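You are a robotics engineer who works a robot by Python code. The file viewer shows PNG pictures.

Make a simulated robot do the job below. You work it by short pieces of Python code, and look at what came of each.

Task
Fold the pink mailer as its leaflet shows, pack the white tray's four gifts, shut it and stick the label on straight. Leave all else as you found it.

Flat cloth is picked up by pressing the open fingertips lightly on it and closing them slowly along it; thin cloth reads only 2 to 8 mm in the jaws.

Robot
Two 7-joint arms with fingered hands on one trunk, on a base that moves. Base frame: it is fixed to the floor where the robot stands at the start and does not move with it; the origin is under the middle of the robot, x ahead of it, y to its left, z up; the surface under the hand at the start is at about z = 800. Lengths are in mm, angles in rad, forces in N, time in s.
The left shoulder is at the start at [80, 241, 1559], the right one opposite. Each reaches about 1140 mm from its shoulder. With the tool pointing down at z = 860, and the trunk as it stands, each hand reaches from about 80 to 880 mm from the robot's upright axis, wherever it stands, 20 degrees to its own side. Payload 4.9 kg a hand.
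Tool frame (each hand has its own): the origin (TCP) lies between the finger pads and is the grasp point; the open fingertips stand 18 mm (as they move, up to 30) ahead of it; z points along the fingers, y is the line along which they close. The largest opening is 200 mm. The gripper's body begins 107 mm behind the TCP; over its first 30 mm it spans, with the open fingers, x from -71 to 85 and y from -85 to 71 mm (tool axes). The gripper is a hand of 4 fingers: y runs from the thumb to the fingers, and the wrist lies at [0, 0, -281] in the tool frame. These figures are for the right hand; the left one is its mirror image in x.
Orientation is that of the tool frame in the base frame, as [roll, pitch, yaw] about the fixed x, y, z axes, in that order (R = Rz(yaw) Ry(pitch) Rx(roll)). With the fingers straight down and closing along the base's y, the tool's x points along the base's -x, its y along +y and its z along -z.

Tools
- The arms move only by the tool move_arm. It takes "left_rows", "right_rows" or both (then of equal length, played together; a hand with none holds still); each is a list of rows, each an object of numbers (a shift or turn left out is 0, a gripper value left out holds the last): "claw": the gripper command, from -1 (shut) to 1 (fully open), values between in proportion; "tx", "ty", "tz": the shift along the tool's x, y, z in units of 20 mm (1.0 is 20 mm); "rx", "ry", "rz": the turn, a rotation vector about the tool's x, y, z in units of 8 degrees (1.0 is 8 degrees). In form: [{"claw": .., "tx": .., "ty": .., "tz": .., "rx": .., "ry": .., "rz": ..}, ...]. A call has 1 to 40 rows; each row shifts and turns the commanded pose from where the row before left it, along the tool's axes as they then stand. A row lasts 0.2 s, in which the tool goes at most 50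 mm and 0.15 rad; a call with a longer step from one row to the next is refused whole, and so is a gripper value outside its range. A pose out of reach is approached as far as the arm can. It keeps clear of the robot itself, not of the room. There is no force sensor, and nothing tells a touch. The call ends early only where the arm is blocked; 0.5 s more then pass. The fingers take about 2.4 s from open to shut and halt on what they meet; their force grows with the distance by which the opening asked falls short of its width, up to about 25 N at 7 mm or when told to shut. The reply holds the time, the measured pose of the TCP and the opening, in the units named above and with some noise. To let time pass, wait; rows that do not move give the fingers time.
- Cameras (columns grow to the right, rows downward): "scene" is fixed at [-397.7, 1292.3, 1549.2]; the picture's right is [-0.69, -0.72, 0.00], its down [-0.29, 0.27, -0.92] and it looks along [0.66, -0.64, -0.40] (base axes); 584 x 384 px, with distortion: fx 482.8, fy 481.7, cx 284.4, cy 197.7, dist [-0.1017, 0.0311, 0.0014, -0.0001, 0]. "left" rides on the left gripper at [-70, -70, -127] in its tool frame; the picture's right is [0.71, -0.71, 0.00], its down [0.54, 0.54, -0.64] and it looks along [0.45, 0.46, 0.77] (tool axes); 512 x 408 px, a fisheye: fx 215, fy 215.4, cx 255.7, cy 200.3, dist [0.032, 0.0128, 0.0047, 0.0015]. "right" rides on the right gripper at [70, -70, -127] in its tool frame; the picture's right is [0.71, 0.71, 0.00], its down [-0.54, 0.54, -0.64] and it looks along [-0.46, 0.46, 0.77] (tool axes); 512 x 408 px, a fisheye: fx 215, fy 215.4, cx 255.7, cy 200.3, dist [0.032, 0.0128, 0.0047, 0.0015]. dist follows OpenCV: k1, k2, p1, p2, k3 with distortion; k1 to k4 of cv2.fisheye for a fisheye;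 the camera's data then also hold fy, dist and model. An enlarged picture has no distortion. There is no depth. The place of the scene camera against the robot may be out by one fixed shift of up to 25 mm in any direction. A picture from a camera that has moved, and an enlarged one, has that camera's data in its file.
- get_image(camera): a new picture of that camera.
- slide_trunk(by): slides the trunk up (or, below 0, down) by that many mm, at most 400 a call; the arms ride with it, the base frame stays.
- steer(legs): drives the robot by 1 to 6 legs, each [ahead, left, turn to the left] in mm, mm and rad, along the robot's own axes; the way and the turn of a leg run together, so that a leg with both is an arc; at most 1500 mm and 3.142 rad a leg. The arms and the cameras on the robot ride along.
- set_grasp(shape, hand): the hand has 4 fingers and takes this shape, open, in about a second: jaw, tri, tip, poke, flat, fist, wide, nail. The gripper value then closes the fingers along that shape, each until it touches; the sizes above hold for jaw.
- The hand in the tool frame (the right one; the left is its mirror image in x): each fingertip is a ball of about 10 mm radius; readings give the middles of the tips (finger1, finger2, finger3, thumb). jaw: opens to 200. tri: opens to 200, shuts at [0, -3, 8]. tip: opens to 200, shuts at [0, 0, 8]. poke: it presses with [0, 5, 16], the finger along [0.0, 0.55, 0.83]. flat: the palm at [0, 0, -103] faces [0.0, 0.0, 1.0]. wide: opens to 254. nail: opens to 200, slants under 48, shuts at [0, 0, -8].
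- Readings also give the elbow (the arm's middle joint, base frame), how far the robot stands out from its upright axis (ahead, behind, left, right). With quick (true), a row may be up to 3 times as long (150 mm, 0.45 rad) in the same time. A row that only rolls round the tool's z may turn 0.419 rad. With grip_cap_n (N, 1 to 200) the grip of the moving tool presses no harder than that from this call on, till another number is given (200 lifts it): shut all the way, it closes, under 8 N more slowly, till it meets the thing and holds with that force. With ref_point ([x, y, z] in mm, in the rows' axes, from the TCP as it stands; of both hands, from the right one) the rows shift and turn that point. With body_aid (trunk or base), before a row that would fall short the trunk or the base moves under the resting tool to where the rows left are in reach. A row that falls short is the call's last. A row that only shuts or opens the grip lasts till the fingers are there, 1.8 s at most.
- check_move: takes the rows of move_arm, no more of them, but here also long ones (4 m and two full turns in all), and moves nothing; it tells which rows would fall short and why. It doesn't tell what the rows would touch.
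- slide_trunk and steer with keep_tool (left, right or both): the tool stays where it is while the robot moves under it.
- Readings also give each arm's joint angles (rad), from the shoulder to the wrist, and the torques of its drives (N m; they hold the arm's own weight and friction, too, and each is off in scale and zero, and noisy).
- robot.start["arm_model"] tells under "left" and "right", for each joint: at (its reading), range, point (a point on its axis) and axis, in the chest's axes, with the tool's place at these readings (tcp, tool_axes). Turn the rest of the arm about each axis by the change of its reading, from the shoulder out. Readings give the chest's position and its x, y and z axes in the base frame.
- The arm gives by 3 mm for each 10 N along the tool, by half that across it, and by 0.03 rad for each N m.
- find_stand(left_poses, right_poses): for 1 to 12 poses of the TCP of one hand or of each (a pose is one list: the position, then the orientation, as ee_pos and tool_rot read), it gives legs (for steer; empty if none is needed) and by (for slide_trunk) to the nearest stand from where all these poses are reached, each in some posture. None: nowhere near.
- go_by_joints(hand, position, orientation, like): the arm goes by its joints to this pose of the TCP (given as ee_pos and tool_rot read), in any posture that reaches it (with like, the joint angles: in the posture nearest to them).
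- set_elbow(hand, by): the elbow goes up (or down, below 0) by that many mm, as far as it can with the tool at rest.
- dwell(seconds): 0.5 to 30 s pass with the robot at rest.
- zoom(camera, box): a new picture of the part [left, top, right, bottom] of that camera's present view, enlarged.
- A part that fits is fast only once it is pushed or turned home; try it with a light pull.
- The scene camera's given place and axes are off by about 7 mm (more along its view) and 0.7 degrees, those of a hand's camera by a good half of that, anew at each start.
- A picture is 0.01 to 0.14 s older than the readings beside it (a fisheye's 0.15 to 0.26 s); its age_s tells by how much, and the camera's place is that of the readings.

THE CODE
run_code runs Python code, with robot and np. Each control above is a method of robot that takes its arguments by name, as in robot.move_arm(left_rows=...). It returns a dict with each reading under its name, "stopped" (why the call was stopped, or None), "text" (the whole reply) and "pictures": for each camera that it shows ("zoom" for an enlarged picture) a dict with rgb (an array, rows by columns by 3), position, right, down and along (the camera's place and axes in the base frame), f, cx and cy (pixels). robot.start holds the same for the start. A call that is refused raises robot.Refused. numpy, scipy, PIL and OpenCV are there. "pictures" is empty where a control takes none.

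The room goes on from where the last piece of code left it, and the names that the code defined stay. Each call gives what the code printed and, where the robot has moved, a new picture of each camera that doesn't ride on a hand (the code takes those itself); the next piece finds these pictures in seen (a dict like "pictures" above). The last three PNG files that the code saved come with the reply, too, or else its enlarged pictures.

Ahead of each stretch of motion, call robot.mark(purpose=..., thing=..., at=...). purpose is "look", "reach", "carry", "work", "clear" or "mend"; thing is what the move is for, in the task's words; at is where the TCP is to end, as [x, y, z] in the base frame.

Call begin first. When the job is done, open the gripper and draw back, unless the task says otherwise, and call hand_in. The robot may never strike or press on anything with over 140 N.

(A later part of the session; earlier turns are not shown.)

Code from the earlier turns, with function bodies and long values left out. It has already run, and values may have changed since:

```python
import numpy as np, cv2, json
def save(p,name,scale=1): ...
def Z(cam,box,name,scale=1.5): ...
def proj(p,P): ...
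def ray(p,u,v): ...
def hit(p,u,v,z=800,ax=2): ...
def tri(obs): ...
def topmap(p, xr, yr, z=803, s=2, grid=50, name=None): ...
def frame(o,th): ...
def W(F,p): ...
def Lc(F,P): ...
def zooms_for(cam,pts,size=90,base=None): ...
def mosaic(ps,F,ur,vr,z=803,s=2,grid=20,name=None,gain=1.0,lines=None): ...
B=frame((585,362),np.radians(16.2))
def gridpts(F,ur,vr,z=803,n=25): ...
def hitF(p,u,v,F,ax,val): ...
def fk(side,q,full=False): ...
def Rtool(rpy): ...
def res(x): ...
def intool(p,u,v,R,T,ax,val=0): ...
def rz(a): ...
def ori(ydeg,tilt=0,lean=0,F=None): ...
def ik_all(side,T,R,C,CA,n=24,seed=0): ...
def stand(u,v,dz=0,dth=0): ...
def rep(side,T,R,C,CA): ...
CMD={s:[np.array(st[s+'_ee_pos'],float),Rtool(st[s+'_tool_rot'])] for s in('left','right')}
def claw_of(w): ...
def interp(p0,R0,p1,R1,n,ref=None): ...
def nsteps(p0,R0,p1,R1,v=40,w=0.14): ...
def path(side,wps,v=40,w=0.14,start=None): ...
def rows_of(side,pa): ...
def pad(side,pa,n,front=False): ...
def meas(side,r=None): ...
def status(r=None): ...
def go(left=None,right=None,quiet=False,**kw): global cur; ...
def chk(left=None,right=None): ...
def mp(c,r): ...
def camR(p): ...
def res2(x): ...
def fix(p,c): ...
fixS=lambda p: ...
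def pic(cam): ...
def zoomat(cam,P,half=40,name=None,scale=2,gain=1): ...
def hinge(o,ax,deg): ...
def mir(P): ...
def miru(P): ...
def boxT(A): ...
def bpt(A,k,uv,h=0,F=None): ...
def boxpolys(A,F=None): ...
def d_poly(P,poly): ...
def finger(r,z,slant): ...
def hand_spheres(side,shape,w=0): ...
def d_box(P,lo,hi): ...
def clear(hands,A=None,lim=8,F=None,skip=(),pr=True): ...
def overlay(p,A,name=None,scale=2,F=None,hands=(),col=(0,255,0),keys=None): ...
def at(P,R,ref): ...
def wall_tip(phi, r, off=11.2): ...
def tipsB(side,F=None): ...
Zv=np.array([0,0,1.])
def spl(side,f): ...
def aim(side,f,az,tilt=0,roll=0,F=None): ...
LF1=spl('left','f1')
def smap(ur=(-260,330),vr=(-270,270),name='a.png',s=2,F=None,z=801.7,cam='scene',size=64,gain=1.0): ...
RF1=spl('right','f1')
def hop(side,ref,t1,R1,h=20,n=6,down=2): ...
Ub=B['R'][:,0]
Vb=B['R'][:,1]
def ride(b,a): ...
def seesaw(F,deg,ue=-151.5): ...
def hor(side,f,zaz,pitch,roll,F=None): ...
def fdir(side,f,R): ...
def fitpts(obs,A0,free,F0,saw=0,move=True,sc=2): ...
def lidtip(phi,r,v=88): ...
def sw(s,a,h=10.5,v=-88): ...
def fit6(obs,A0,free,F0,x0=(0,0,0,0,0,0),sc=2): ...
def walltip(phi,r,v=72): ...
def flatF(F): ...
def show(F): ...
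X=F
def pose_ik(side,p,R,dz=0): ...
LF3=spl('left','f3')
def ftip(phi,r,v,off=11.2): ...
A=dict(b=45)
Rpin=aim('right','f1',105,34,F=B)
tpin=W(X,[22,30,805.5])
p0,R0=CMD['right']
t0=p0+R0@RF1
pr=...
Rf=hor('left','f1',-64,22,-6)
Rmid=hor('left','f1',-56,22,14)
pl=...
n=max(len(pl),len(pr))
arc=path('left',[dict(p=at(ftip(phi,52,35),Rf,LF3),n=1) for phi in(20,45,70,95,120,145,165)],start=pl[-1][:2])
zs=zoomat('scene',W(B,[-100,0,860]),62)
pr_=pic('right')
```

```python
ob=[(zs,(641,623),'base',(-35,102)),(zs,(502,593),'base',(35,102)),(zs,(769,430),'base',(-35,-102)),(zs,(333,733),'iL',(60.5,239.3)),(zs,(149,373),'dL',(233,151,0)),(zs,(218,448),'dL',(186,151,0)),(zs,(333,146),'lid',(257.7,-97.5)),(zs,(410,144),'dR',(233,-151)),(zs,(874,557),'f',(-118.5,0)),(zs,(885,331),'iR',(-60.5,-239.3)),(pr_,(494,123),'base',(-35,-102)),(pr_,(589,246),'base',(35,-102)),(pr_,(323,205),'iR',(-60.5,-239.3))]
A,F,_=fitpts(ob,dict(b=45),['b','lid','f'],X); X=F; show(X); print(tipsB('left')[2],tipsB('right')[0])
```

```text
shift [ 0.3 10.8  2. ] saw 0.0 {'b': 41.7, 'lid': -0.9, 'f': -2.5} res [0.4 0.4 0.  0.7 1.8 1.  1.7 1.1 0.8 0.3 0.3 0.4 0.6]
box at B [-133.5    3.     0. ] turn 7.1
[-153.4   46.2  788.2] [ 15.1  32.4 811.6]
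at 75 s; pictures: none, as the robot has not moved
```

```python
def rebase(*sides):
    for s in sides: CMD[s]=list(meas(s))
rebase('left')
pl=path('left',[dict(p=at(ftip(0,54,34,17),Rf,LF3),n=1)]+[dict(p=at(ftip(phi,52,34),Rf,LF3),n=1) for phi in(8,22,36,50,64,78,92,106)])
pr=path('right',[dict(p=CMD['right'][0]-4*Zv,n=2)])
robot.mark(purpose='work',thing='pink mailer front wall',at=list(pl[-1][0]))
go(pl,pr); print(tipsB('left')[2],tipsB('right')[0])
zs=zoomat('scene',W(B,[-130,0,850]),50); overlay(zs,dict(b=42,f=106),'a.png')
pr_=pic('right'); overlay(pr_,dict(b=42,f=106),'b.png');
```

```text
t 77.7 stopped: None
left B [-326.4  -52.2  856.9] err [-4.5 -3.1 -6.3] [-0.9  1.8  1.1] w 10.4 tips [[-145.8, 0.0, -13.7], [0.1, 15.7, -7.7], [141.5, -1.9, -8.1], [0.6, -15.2, -7.8]] 
    q [0.091, -0.696, -0.124, 1.78, 1.337, -0.969, -1.765] tq [0.42, -0.94, -0.35, 18.1, 2.92, 0.39, -0.66] elbow [-786.  200. 1189.]
right B [-82.9 -97.  882.6] err [-1.1  1.1 10.2] [ 5.1  0.4 -0.6] w 10.6 tips [[153.9, 2.2, -21.3], [-0.4, 15.4, 8.3], [-146.4, 0.1, -13.0], [0.4, -15.1, 7.9]] 
    q [1.431, -0.637, -1.407, 1.588, -1.124, -1.361, -0.18] tq [-2.95, -15.97, -2.74, 1.88, -0.13, -1.46, -0.58] elbow [-529.    9. 1196.]
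[-71.4  29.5 838.8] [ 22.5  38.6 826.7]
at 78 s; pictures: scene, a.png, b.png
```

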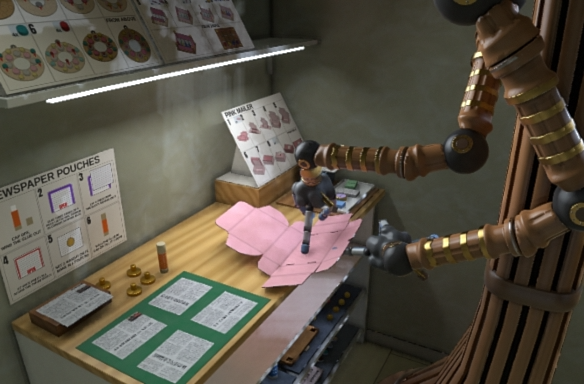

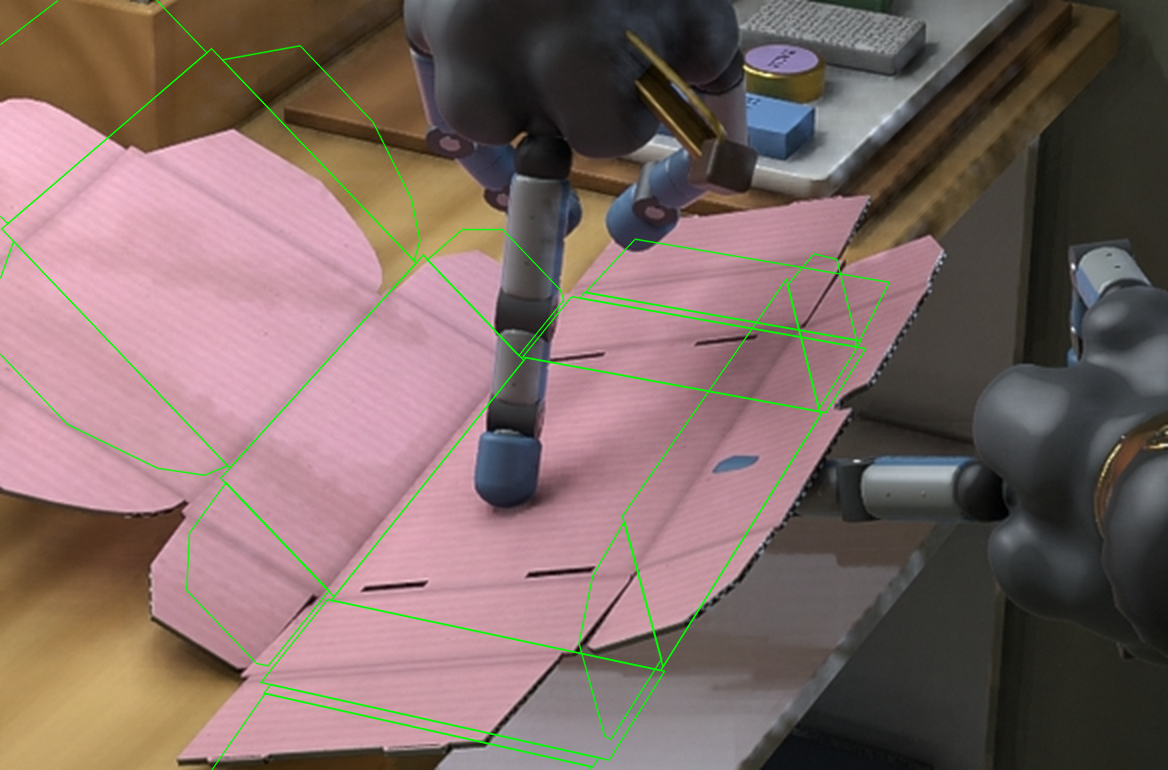

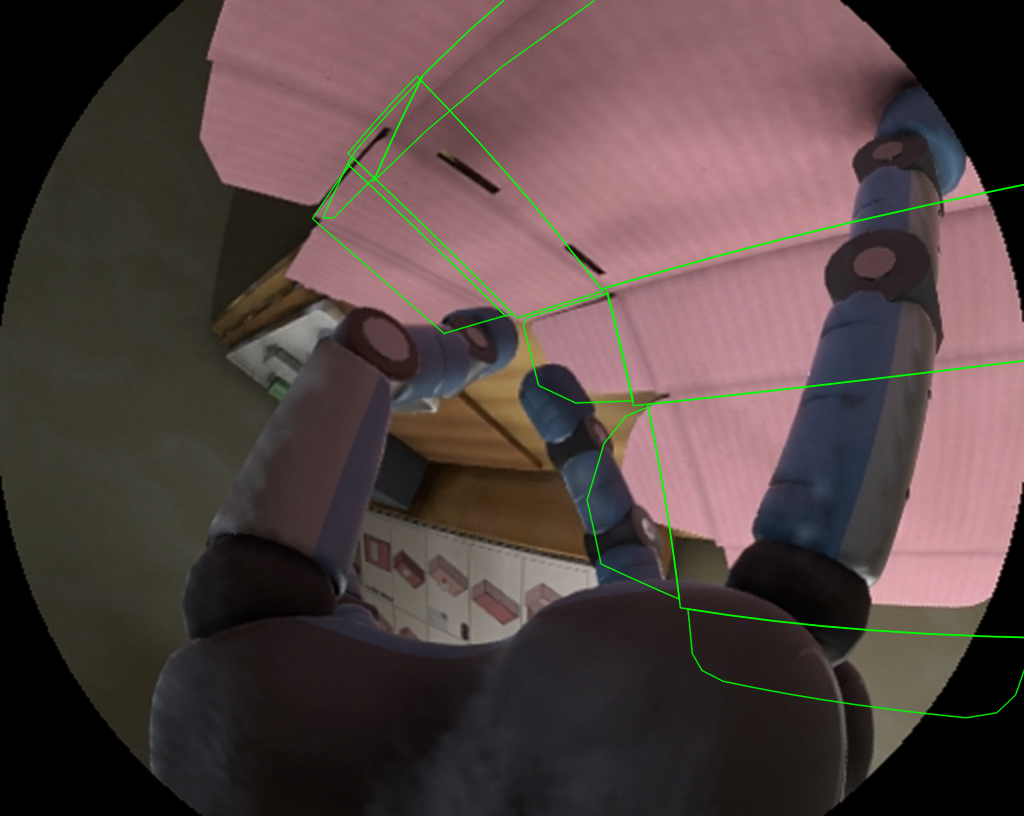

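```python
robot.mark(purpose='mend',thing='pink mailer front wall',at=list(at(ftip(0,54,34,17),Rf,LF3)))
pl=path('left',[dict(p=at(W(X,[-85,34,822]),Rf,LF3),n=2),dict(p=at(W(X,[-108,34,800]),Rf,LF3),n=2),dict(p=at(ftip(0,54,34,16),Rf,LF3),n=1)])
pr=pad('right',path('right',[dict(p=CMD['right'][0]-10*Zv,n=3)]),6,front=True)
go(pl,pr); print(tipsB('left')[2],tipsB('right')[0])
zs=zoomat('scene',W(B,[-130,0,850]),50); overlay(zs,dict(b=42),'a.png')
pr_=pic('right'); overlay(pr_,dict(b=42),'b.png');
```

```text
t 79.8 stopped: None
left B [-382.2  -59.4  793.2] err [-3.1 -3.3 -1. ] [-0.1  0.   0.1] w 10.4 tips [[-145.8, 0.0, -13.7], [0.1, 15.7, -7.7], [146.7, 1.0, -14.5], [0.6, -15.2, -7.8]] 
    q [0.115, -0.7, -0.127, 1.574, 1.466, -0.951, -2.053] tq [-1.55, -11.59, -0.95, 9.26, 1.16, -1.24, 0.44] elbow [-788.  195. 1189.]
right B [-84.7 -94.2 869.5] err [-3.   3.9  7.1] [3.6 1.1 0.6] w 10.6 tips [[153.3, -0.8, -21.4], [-0.4, 15.4, 8.3], [-146.4, 0.1, -13.0], [0.4, -15.1, 7.9]] 
    q [1.431, -0.623, -1.414, 1.545, -1.14, -1.349, -0.161] tq [0.89, -12.74, -4.24, 8.72, -1.8, 0.43, 0.4] elbow [-530.    8. 1192.]
[-122.5   33.7  784.5] [ 14.2  39.1 810.9]
at 80 s; pictures: scene, a.png, b.png
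```

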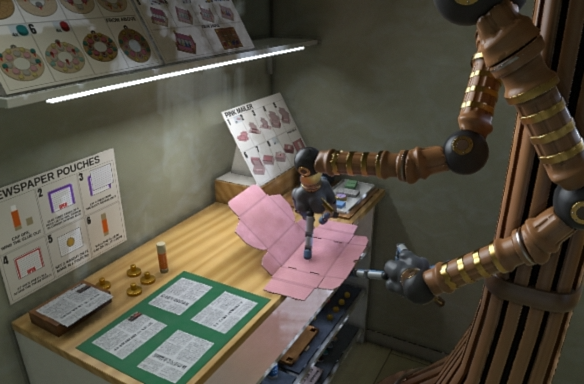

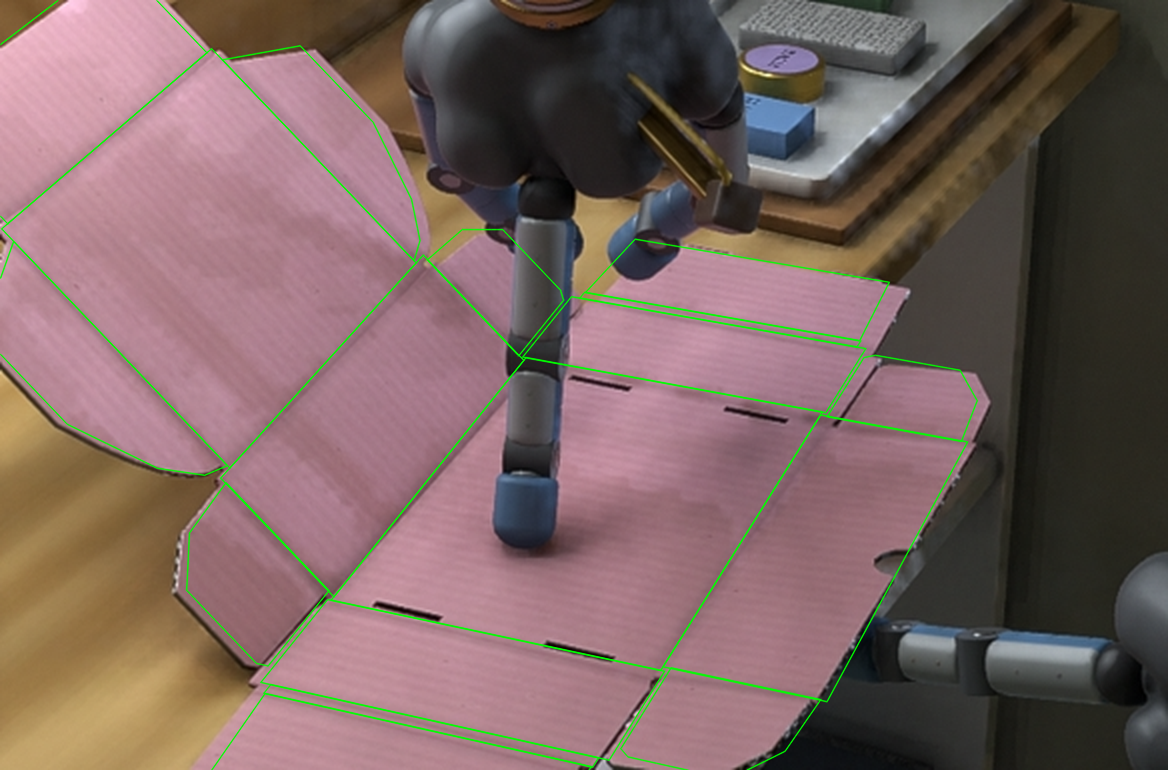

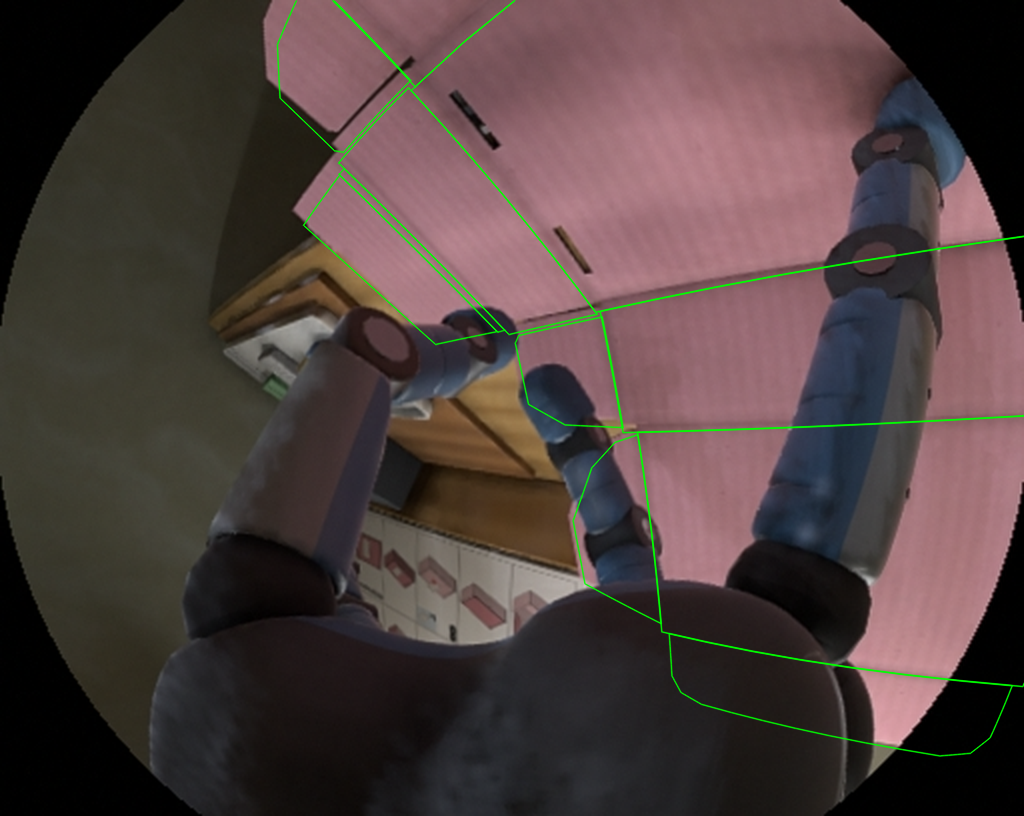

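```python
ob=[(zs,(580,651),'base',(-35,102)),(zs,(408,611),'base',(35,102)),(zs,(756,415),'base',(-35,-102)),(zs,(601,383),'base',(35,-102)),(zs,(315,50),'dR',(233,-151)),(zs,(875,562),'f',(-118.5,0)),(zs,(909,289),'iR',(-60.5,-239.3)),(pr_,(475,120),'base',(-35,-102)),(pr_,(573,250),'base',(35,-102)),(pr_,(293,209),'iR',(-60.5,-239.3))]
A,F,_=fitpts(ob,dict(b=42),['b','f'],X); X=F; show(X); rebase('left')
pl=path('left',[dict(p=at(ftip(phi,55,34),Rf,LF3),n=1) for phi in(4,16,28,40,52)])
robot.mark(purpose='work',thing='pink mailer front wall',at=list(pl[-1][0]))
go(pl); print(tipsB('left')[2],tipsB('right')[0])
zs=zoomat('scene',W(B,[-130,0,850]),50); overlay(zs,dict(b=42,f=52),'a.png');
```

```text
shift [-4.2  5.8 -1.9] saw -0.0 {'b': 41.1, 'f': 3.5} res [0.1 0.3 0.6 0.6 0.  0.2 1.  0.3 0.4 0.5]
box at B [-137.7    8.8    0. ] turn 5.2
t 81.3 stopped: None
left B [-370.7  -42.9  844.9] err [ 0.6  2.4 -1.7] [-0.5  1.2  0.7] w 10.4 tips [[-145.8, 0.0, -13.7], [0.1, 15.7, -7.7], [140.4, -2.1, -7.7], [0.6, -15.2, -7.8]] 
    q [0.084, -0.757, -0.098, 1.756, 1.398, -0.972, -1.881] tq [-0.11, -8.13, -1.64, 13.96, 2.29, -1.09, -0.45] elbow [-807.  202. 1204.]
right B [-83.4 -94.8 870.7] err [-1.6  3.3  8.3] [4.7 1.1 0.7] w 10.6 tips [[151.8, 1.3, -20.9], [-0.4, 15.4, 8.3], [-146.4, 0.1, -13.0], [0.4, -15.1, 7.9]] 
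    q [1.433, -0.627, -1.408, 1.56, -1.124, -1.349, -0.18] tq [-0.3, -13.2, -3.22, 6.25, -1.28, 0.2, 0.27] elbow [-529.    6. 1194.]
[-112.3   33.   828.4] [ 20.3  32.4 814.8]
at 81 s; pictures: scene, a.png
```

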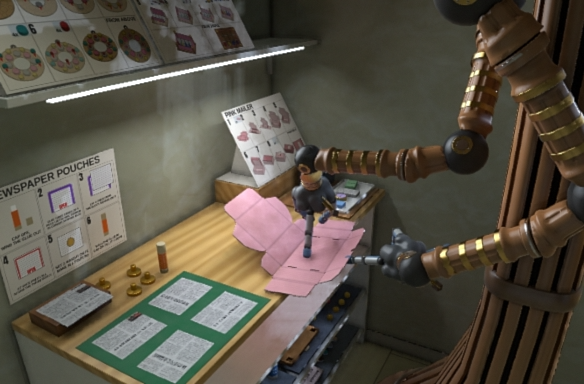

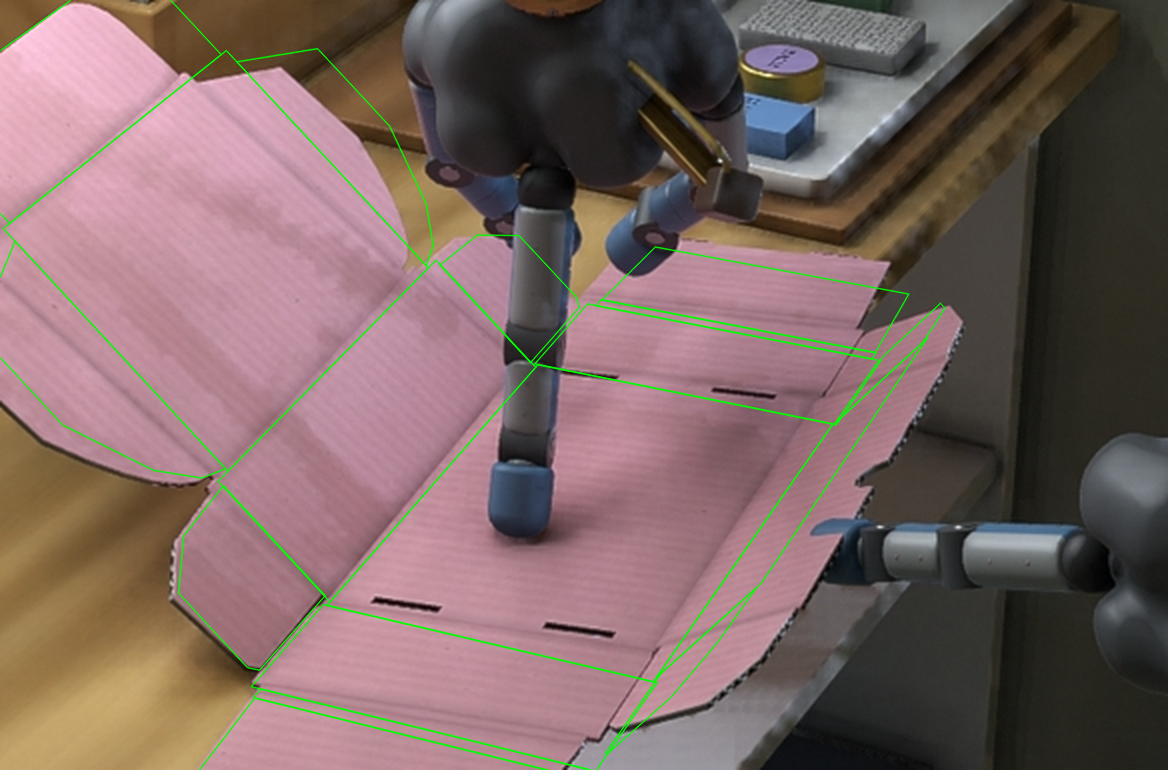

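```python
pl=path('left',[dict(p=at(ftip(phi,54,34)+dz*Zv,Rf,LF3),n=1) for phi,dz in[(58,8),(66,13),(76,14),(88,12),(100,9),(112,6),(122,4)]])
go(pl); print(tipsB('left')[2],tipsB('right')[0])
zs=zoomat('scene',W(B,[-130,0,850]),50); overlay(zs,dict(b=42,f=115),'a.png')
pr_=pic('right'); overlay(pr_,dict(b=42,f=115),'b.png');
```

```text
t 83.2 stopped: None
left B [-307.5  -38.9  866. ] err [2.3 0.8 0.1] [ 0.  -0.1  0. ] w 10.4 tips [[-145.8, 0.0, -13.7], [0.1, 15.7, -7.7], [150.5, 3.3, -17.6], [0.6, -15.2, -7.8]] 
    q [0.066, -0.67, -0.093, 1.798, 1.33, -0.986, -1.756] tq [-0.09, -6.88, 0.91, 11.83, 1.48, 0.27, 0.5] elbow [-776.  210. 1183.]
right B [-84.7 -95.4 868.6] err [-2.9  2.7  6.2] [3.8 0.8 0.2] w 10.6 tips [[153.3, 0.2, -19.5], [-0.4, 15.4, 8.3], [-146.4, 0.1, -13.0], [0.4, -15.1, 7.9]] 
    q [1.433, -0.623, -1.414, 1.546, -1.14, -1.347, -0.154] tq [0.48, -13.19, -4.42, 6.85, -1.65, -0.29, 0.01] elbow [-531.    7. 1195.]
[-40.6  40.7 860.5] [ 19.2  31.8 808.6]
at 83 s; pictures: scene, a.png, b.png
```

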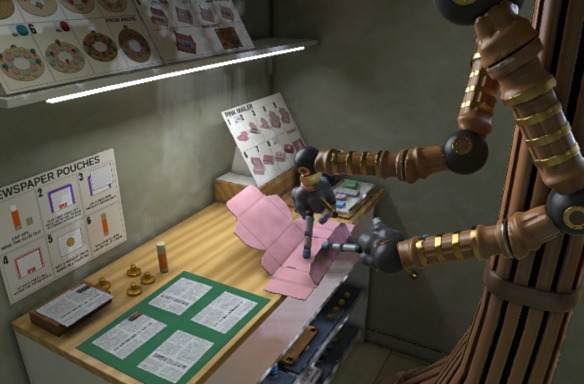

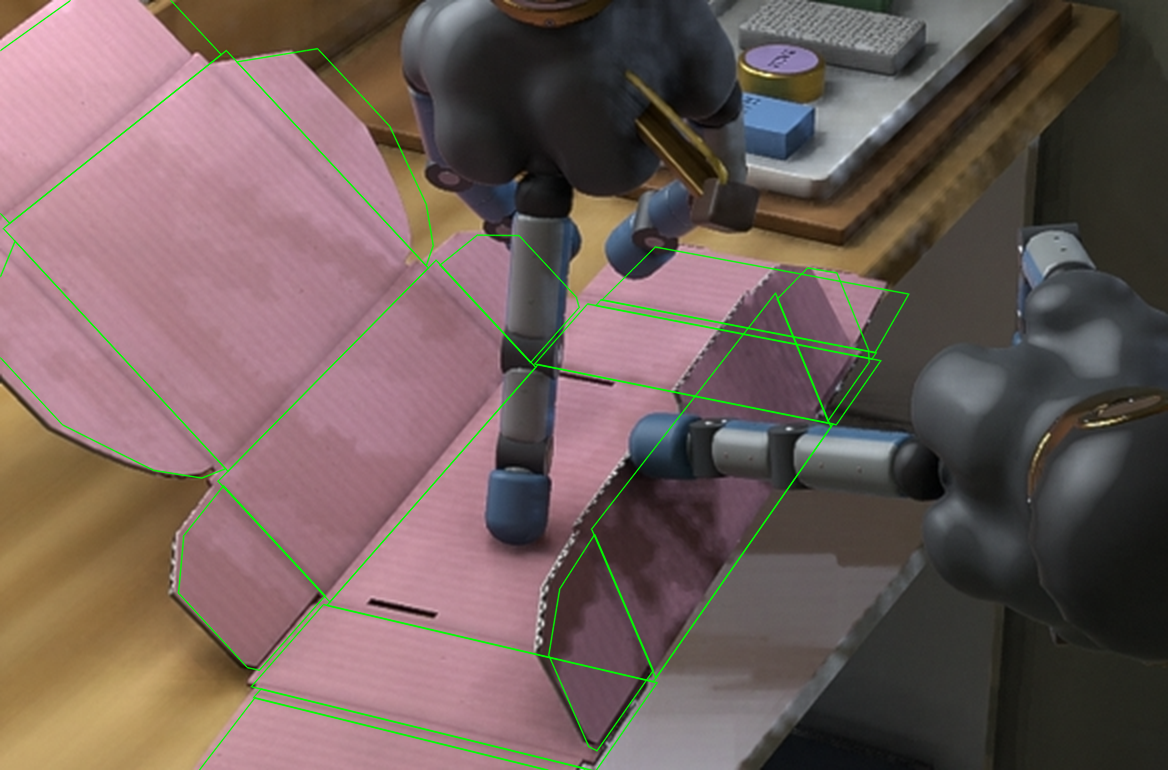

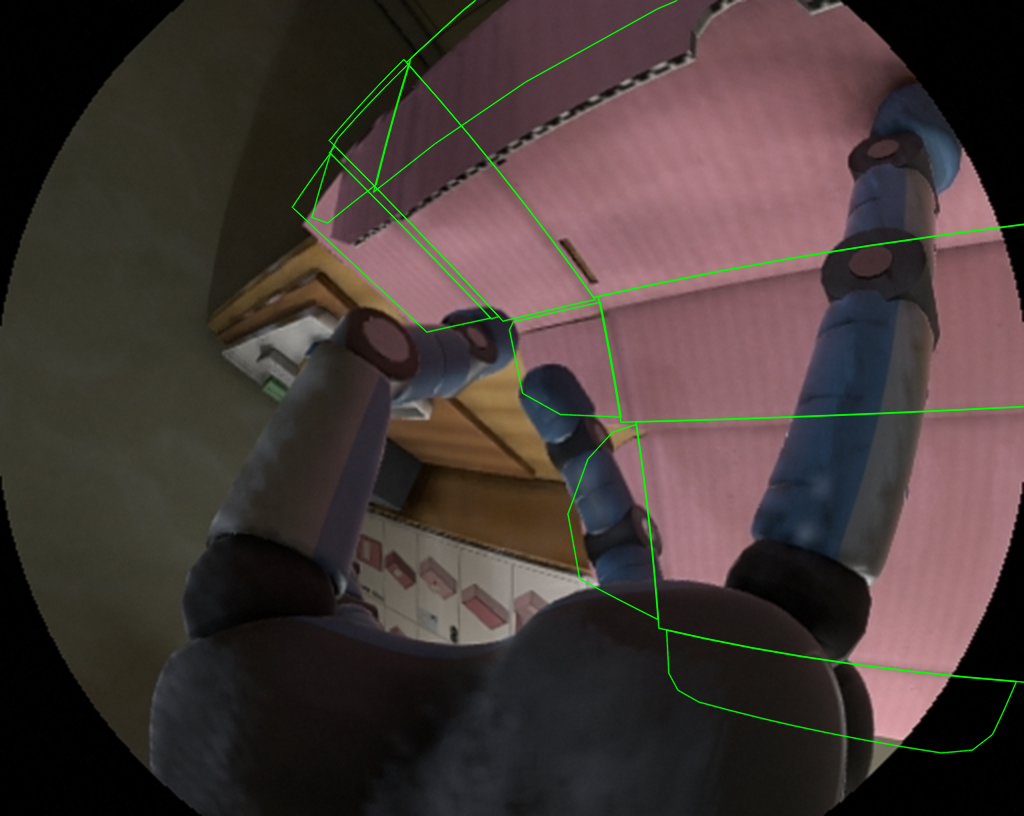

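```python
X=frame(X['o']+2.5*Ub+2*Vb,X['th']+np.radians(1.3))
pl=path('left',[dict(p=at(ftip(phi,r,32),Rf,LF3),n=1) for phi,r in[(128,50),(138,48),(148,48),(156,48)]])
go(pl); print(tipsB('left')[2],tipsB('right')[0])
zs=zoomat('scene',W(B,[-130,0,850]),50); overlay(zs,dict(b=42,f=154),'a.png')
pr_=pic('right'); overlay(pr_,dict(b=42,f=154),'b.png');
```

```text
t 84.5 stopped: None
left B [-289.1  -38.9  842.4] err [-1.5 -0.3  2.5] [ 1.9 -2.6  1.4] w 10.4 tips [[-145.8, 0.0, -13.7], [0.1, 15.7, -7.7], [152.9, 2.2, -19.8], [0.6, -15.2, -7.8]] 
    q [0.087, -0.628, -0.112, 1.721, 1.349, -0.934, -1.838] tq [1.93, -2.28, 3.04, 8.44, 0.81, 1.66, 1.66] elbow [-760.  204. 1175.]
right B [-85.3 -95.7 869.1] err [-3.5  2.4  6.7] [ 3.6  0.2 -0.1] w 10.6 tips [[152.9, 0.8, -21.2], [-0.4, 15.4, 8.3], [-146.4, 0.1, -13.0], [0.4, -15.1, 7.9]] 
    q [1.436, -0.623, -1.415, 1.543, -1.145, -1.346, -0.141] tq [-0.37, -13.97, -3.41, 6.51, -1.54, -0.95, -0.37] elbow [-531.    7. 1195.]
[-24.6  44.3 844.8] [ 18.4  29.8 810. ]
at 84 s; pictures: scene, a.png, b.png
```

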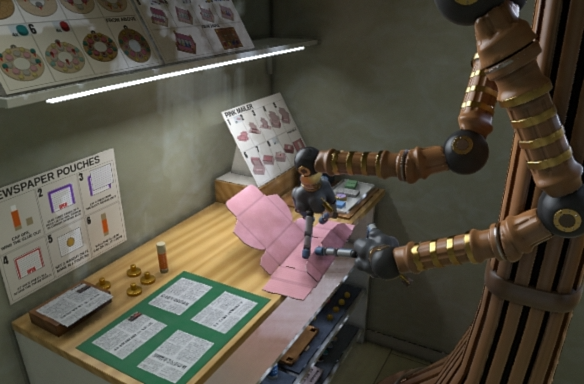

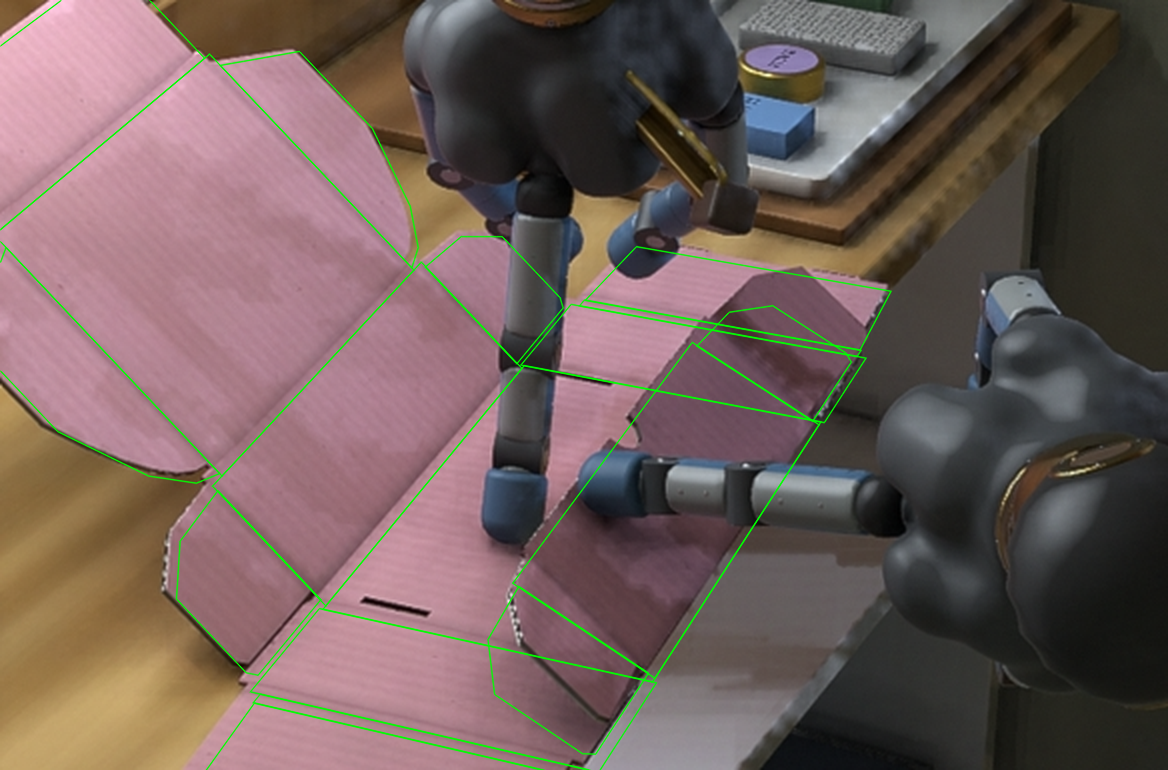

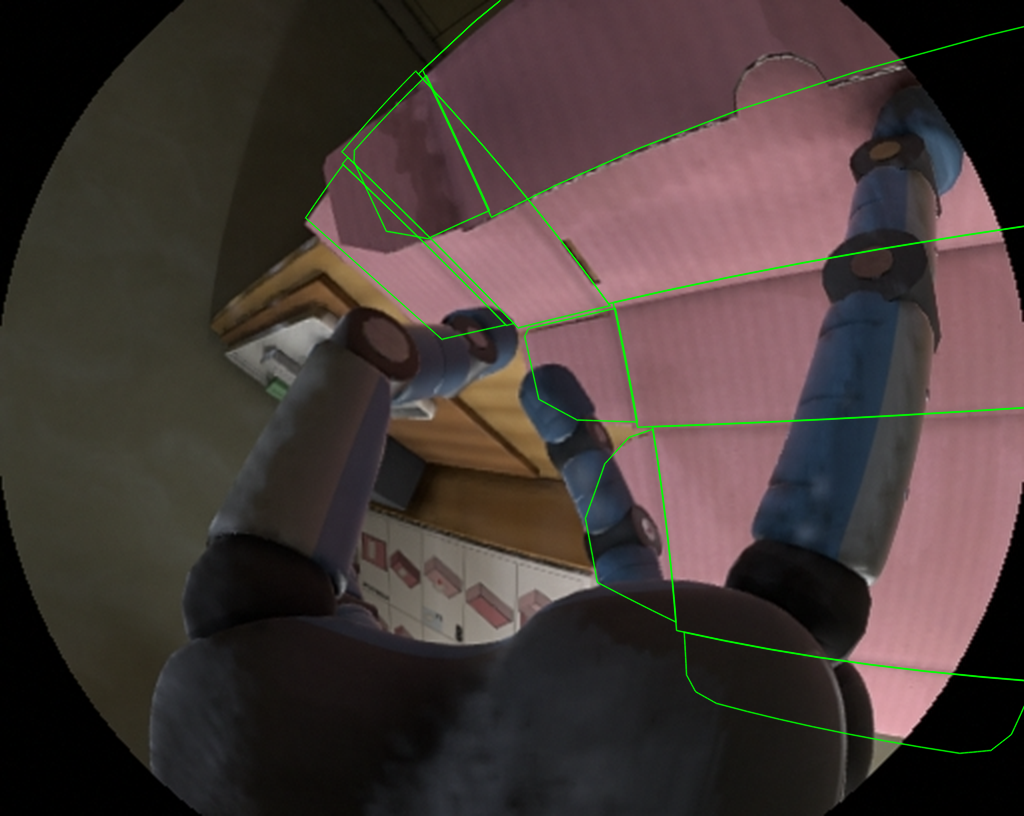

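```python
ob=[(zs,(396,606),'base',(35,102)),(zs,(611,382),'base',(21.3,-102)),(zs,(297,50),'dR',(233,-151)),(zs,(888,292),'iR',(-60.5,-239.3)),(pr_,(581,262),'base',(35,-102)),(pr_,(305,217),'iR',(-60.5,-239.3)),(pr_,(736,112),'f',(-129.5,-11,0)),(pr_,(829,84),'f',(-129.5,11,0)),(zs,(630,416),'f',(-129.5,-11,0)),(zs,(610,440),'f',(-129.5,11,0)),(zs,(520,644),'eFL',(-111,167.5,0)),(zs,(706,318),'f',(-129.5,-106,0))]
A,F,_=fitpts(ob,dict(b=42,f=145),['b','f','eFL'],X); X=F; show(X)
pl=path('left',[dict(p=at(ftip(phi,r,32,off),Rf,LF3),n=1) for phi,r,off in[(135,50,11),(115,52,11),(95,52,11),(75,52,11),(55,54,11),(45,58,13)]])
robot.mark(purpose='clear',thing='pink mailer front wall',at=list(pl[-1][0]))
go(pl); print(tipsB('left')[2],tipsB('right')[0])
zs=zoomat('scene',W(B,[-130,0,850]),50); overlay(zs,dict(b=42,f=70),'a.png')
pr_=pic('right'); overlay(pr_,dict(b=42,f=70),'b.png');
```

```text
shift [ 4.3 -2.5 -0.9] saw 0.0 {'b': 40.6, 'f': 141.3, 'eFL': -14.1} res [0.4 1.6 0.3 2.9 0.8 2.3 1.  1.3 0.8 0.5 0.2 0.8]
box at B [-130.9    8.4    0. ] turn 5.6
t 86.2 stopped: None
left B [-369.7  -48.1  839.2] err [ 2.3  1.3 -2.8] [ 0.1 -0.1  0.1] w 10.4 tips [[-145.8, 0.0, -13.7], [0.1, 15.7, -7.7], [147.3, 0.2, -14.6], [0.6, -15.2, -7.8]] 
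    q [0.087, -0.749, -0.105, 1.735, 1.405, -0.965, -1.923] tq [-1.59, -10.93, -0.89, 10.4, 1.33, -1.2, 0.44] elbow [-808.  203. 1201.]
right B [-83.9 -95.3 868.1] err [-2.1  2.8  5.7] [ 3.9  0.5 -0.2] w 10.6 tips [[153.3, 0.1, -21.1], [-0.4, 15.4, 8.3], [-146.4, 0.1, -13.0], [0.4, -15.1, 7.9]] 
    q [1.436, -0.625, -1.414, 1.543, -1.143, -1.346, -0.143] tq [-0.99, -13.0, -3.28, 6.89, -1.4, -0.72, -0.25] elbow [-531.    7. 1195.]
[-112.7   36.5  830. ] [ 14.3  33.7 809.4]
at 86 s; pictures: scene, a.png, b.png
```

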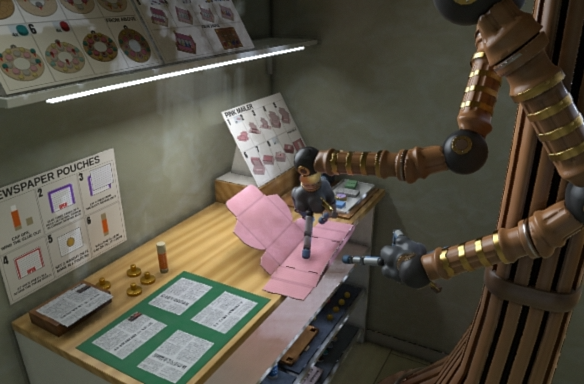

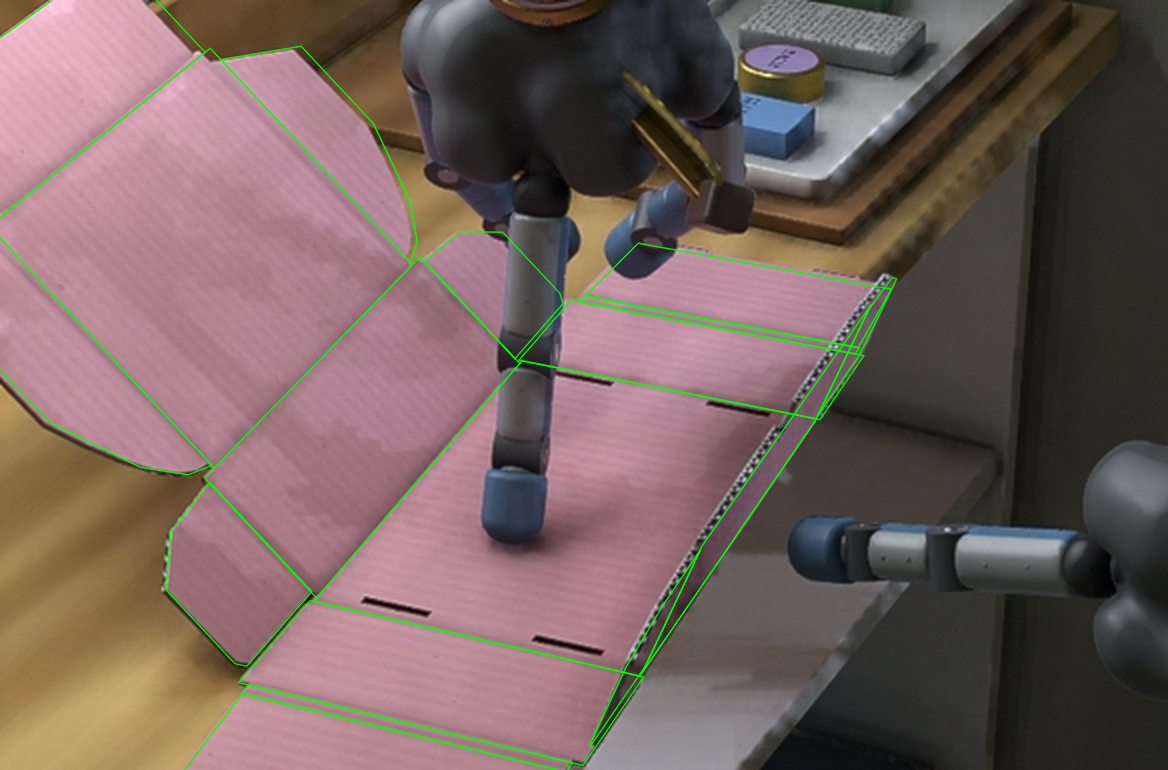

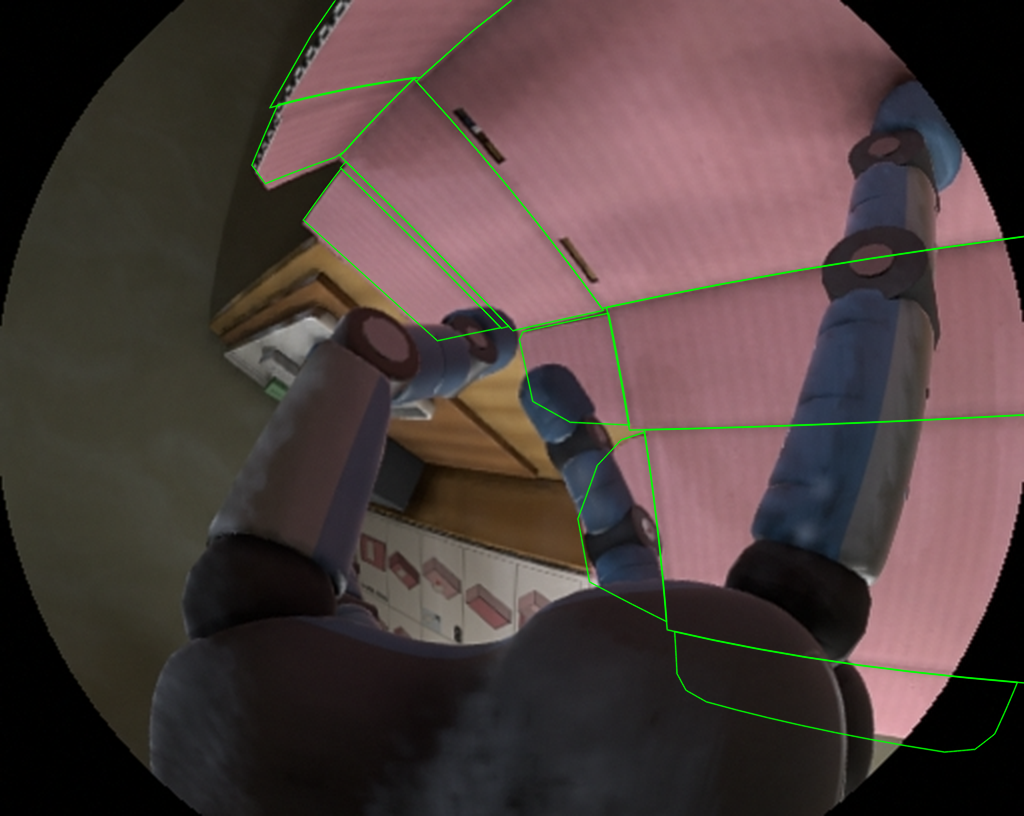

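```python
pl=path('left',[dict(p=at(ftip(phi,r,26),Rf,LF3),n=1) for phi,r in[(75,52),(100,52),(122,52),(140,52),(152,52),(162,52),(170,52)]])
robot.mark(purpose='work',thing='pink mailer front wall',at=list(pl[-1][0]))
go(pl); print(tipsB('left')[2],tipsB('right')[0])
zs=zoomat('scene',W(B,[-130,0,850]),50); overlay(zs,dict(b=42,f=150),'a.png')
pr_=pic('right'); overlay(pr_,dict(b=42,f=150),'b.png');
```

```text
t 88.1 stopped: None
left B [-274.   -44.8  834.1] err [-1.6  0.7  3.9] [ 1.9 -3.2  1.7] w 10.4 tips [[-145.8, 0.0, -13.7], [0.1, 15.7, -7.7], [141.2, 8.3, -9.0], [0.6, -15.2, -7.8]] 
    q [0.099, -0.592, -0.133, 1.679, 1.356, -0.918, -1.854] tq [3.75, 1.94, 5.99, 8.44, 0.75, 3.75, 2.16] elbow [-745.  202. 1167.]
right B [-83.6 -96.2 869.5] err [-1.8  1.9  7.1] [ 3.8 -0.6 -1.6] w 10.6 tips [[152.0, 3.2, -20.3], [-0.4, 15.4, 8.3], [-146.4, 0.1, -13.0], [0.4, -15.1, 7.9]] 
    q [1.442, -0.627, -1.415, 1.538, -1.15, -1.342, -0.112] tq [-1.11, -13.89, -2.23, 5.18, -1.98, -2.32, -1.26] elbow [-528.    7. 1195.]
[-20.8  24.1 839.9] [ 22.5  31.9 810. ]
at 88 s; pictures: scene, a.png, b.png
```

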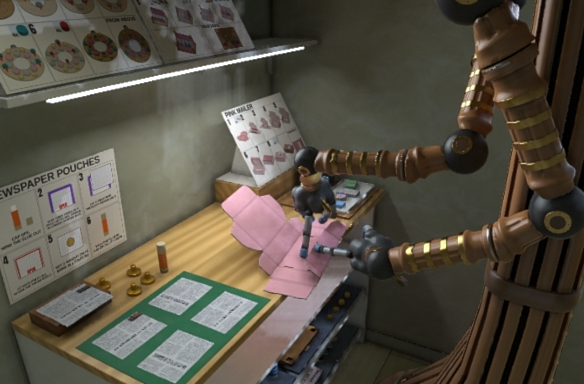

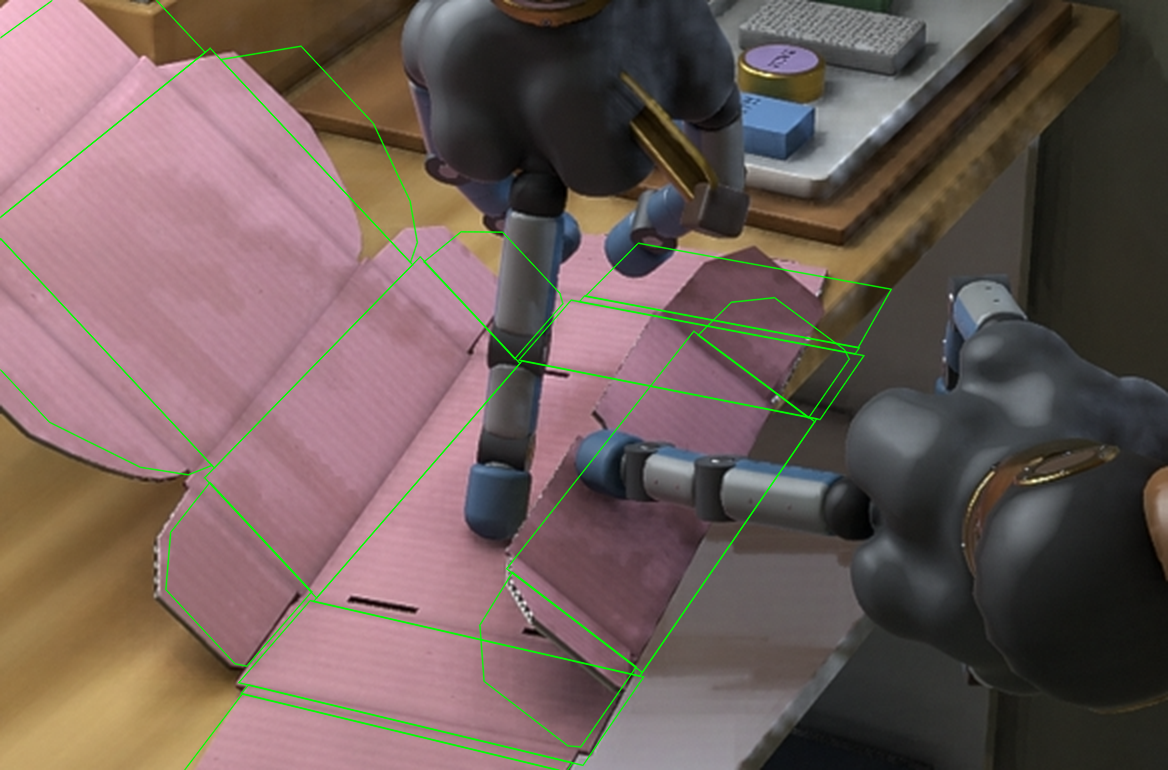

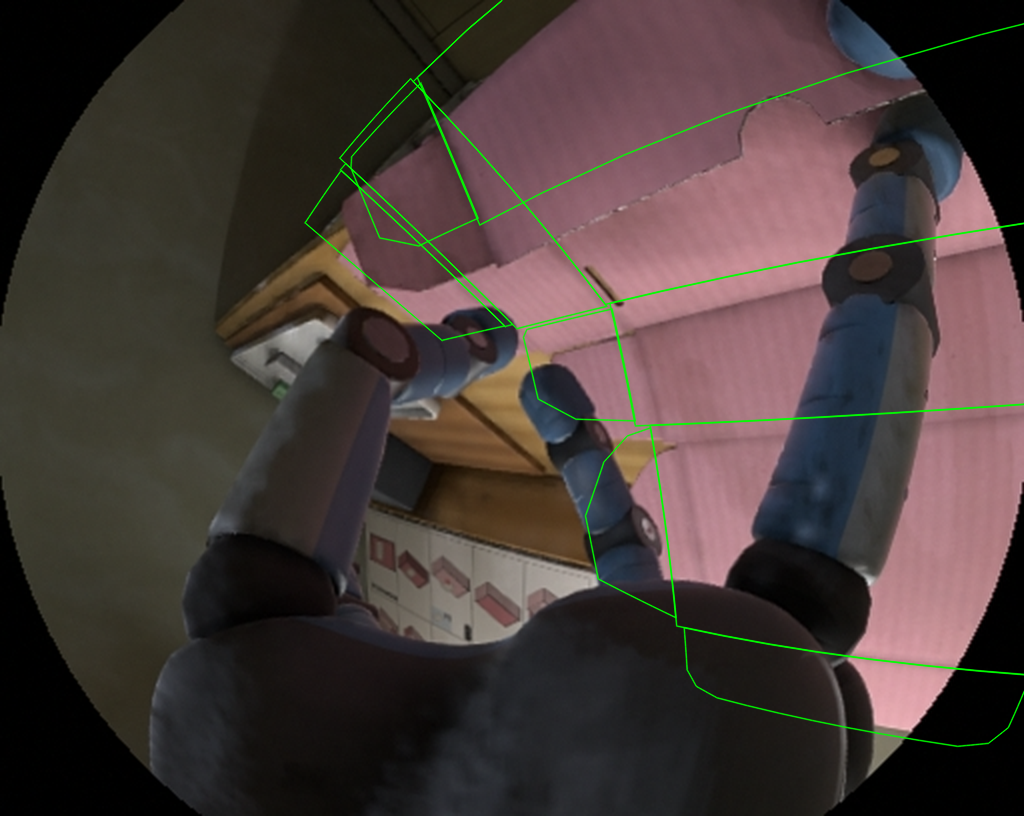

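```python
ob=[(zs,(383,604),'base',(35,102)),(zs,(568,374),'base',(21.3,-102)),(zs,(232,52),'dR',(233,-151)),(zs,(829,270),'iR',(-60.5,-239.3)),(pr_,(604,285),'base',(35,-102)),(pr_,(741,155),'f',(-129.5,-11,0)),(pr_,(828,123),'f',(-129.5,11,0)),(zs,(595,412),'f',(-129.5,-11,0)),(zs,(533,622),'eFL',(-111,167.5,0)),(pr_,(498,266),'f',(-129.5,-106,0))]
A,F,_=fitpts(ob,dict(b=42,f=145),['b','f','eFL'],X); X=F; show(X)
pl=path('left',[dict(p=at(ftip(phi,r,26,off),Rf,LF3),n=1) for phi,r,off in[(135,52,11),(110,54,11),(85,54,12),(60,58,14)]])
robot.mark(purpose='clear',thing='pink mailer front wall',at=list(pl[-1][0]))
pr=pad('right',path('right',[dict(p=CMD['right'][0]+10*Zv,n=2)]),4,front=True)
go(pl,pr); print(tipsB('left')[2],tipsB('right')[0])
zs=zoomat('scene',W(B,[-130,0,850]),50); overlay(zs,dict(b=42,f=76),'a.png')
pr_=pic('right'); overlay(pr_,dict(b=42,f=76),'b.png');
```

```text
shift [12.7 -1.1  4.3] saw 0.0 {'b': 39.9, 'f': 144.6, 'eFL': -21.4} res [0.3 1.1 1.4 0.6 0.9 0.8 0.3 0.7 0.4 0.9]
box at B [-118.1    7.2    0. ] turn 10.0
t 89.4 stopped: None
left B [-349.2  -62.6  854.1] err [1.2 1.4 0.7] [0.  0.  0.2] w 10.4 tips [[-145.8, 0.0, -13.7], [0.1, 15.7, -7.7], [149.2, -2.3, -16.4], [0.6, -15.2, -7.8]] 
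    q [0.072, -0.73, -0.14, 1.775, 1.361, -0.929, -1.841] tq [-1.34, -10.93, -0.62, 10.64, 1.27, -0.99, 0.4] elbow [-800.  203. 1198.]
right B [-85.8 -96.5 877.3] err [-4.   1.6  4.9] [ 1.4  0.3 -0.1] w 10.6 tips [[152.5, -6.6, -20.0], [-0.4, 15.4, 8.3], [-146.4, 0.1, -13.0], [0.4, -15.1, 7.9]] 
    q [1.422, -0.62, -1.426, 1.541, -1.183, -1.361, -0.124] tq [1.27, -14.5, -6.59, 11.17, -2.01, -0.41, -0.06] elbow [-531.    5. 1190.]
[-103.6   33.7  842.8] [ -4.7  30.4 812. ]
at 89 s; pictures: scene, a.png, b.png
```

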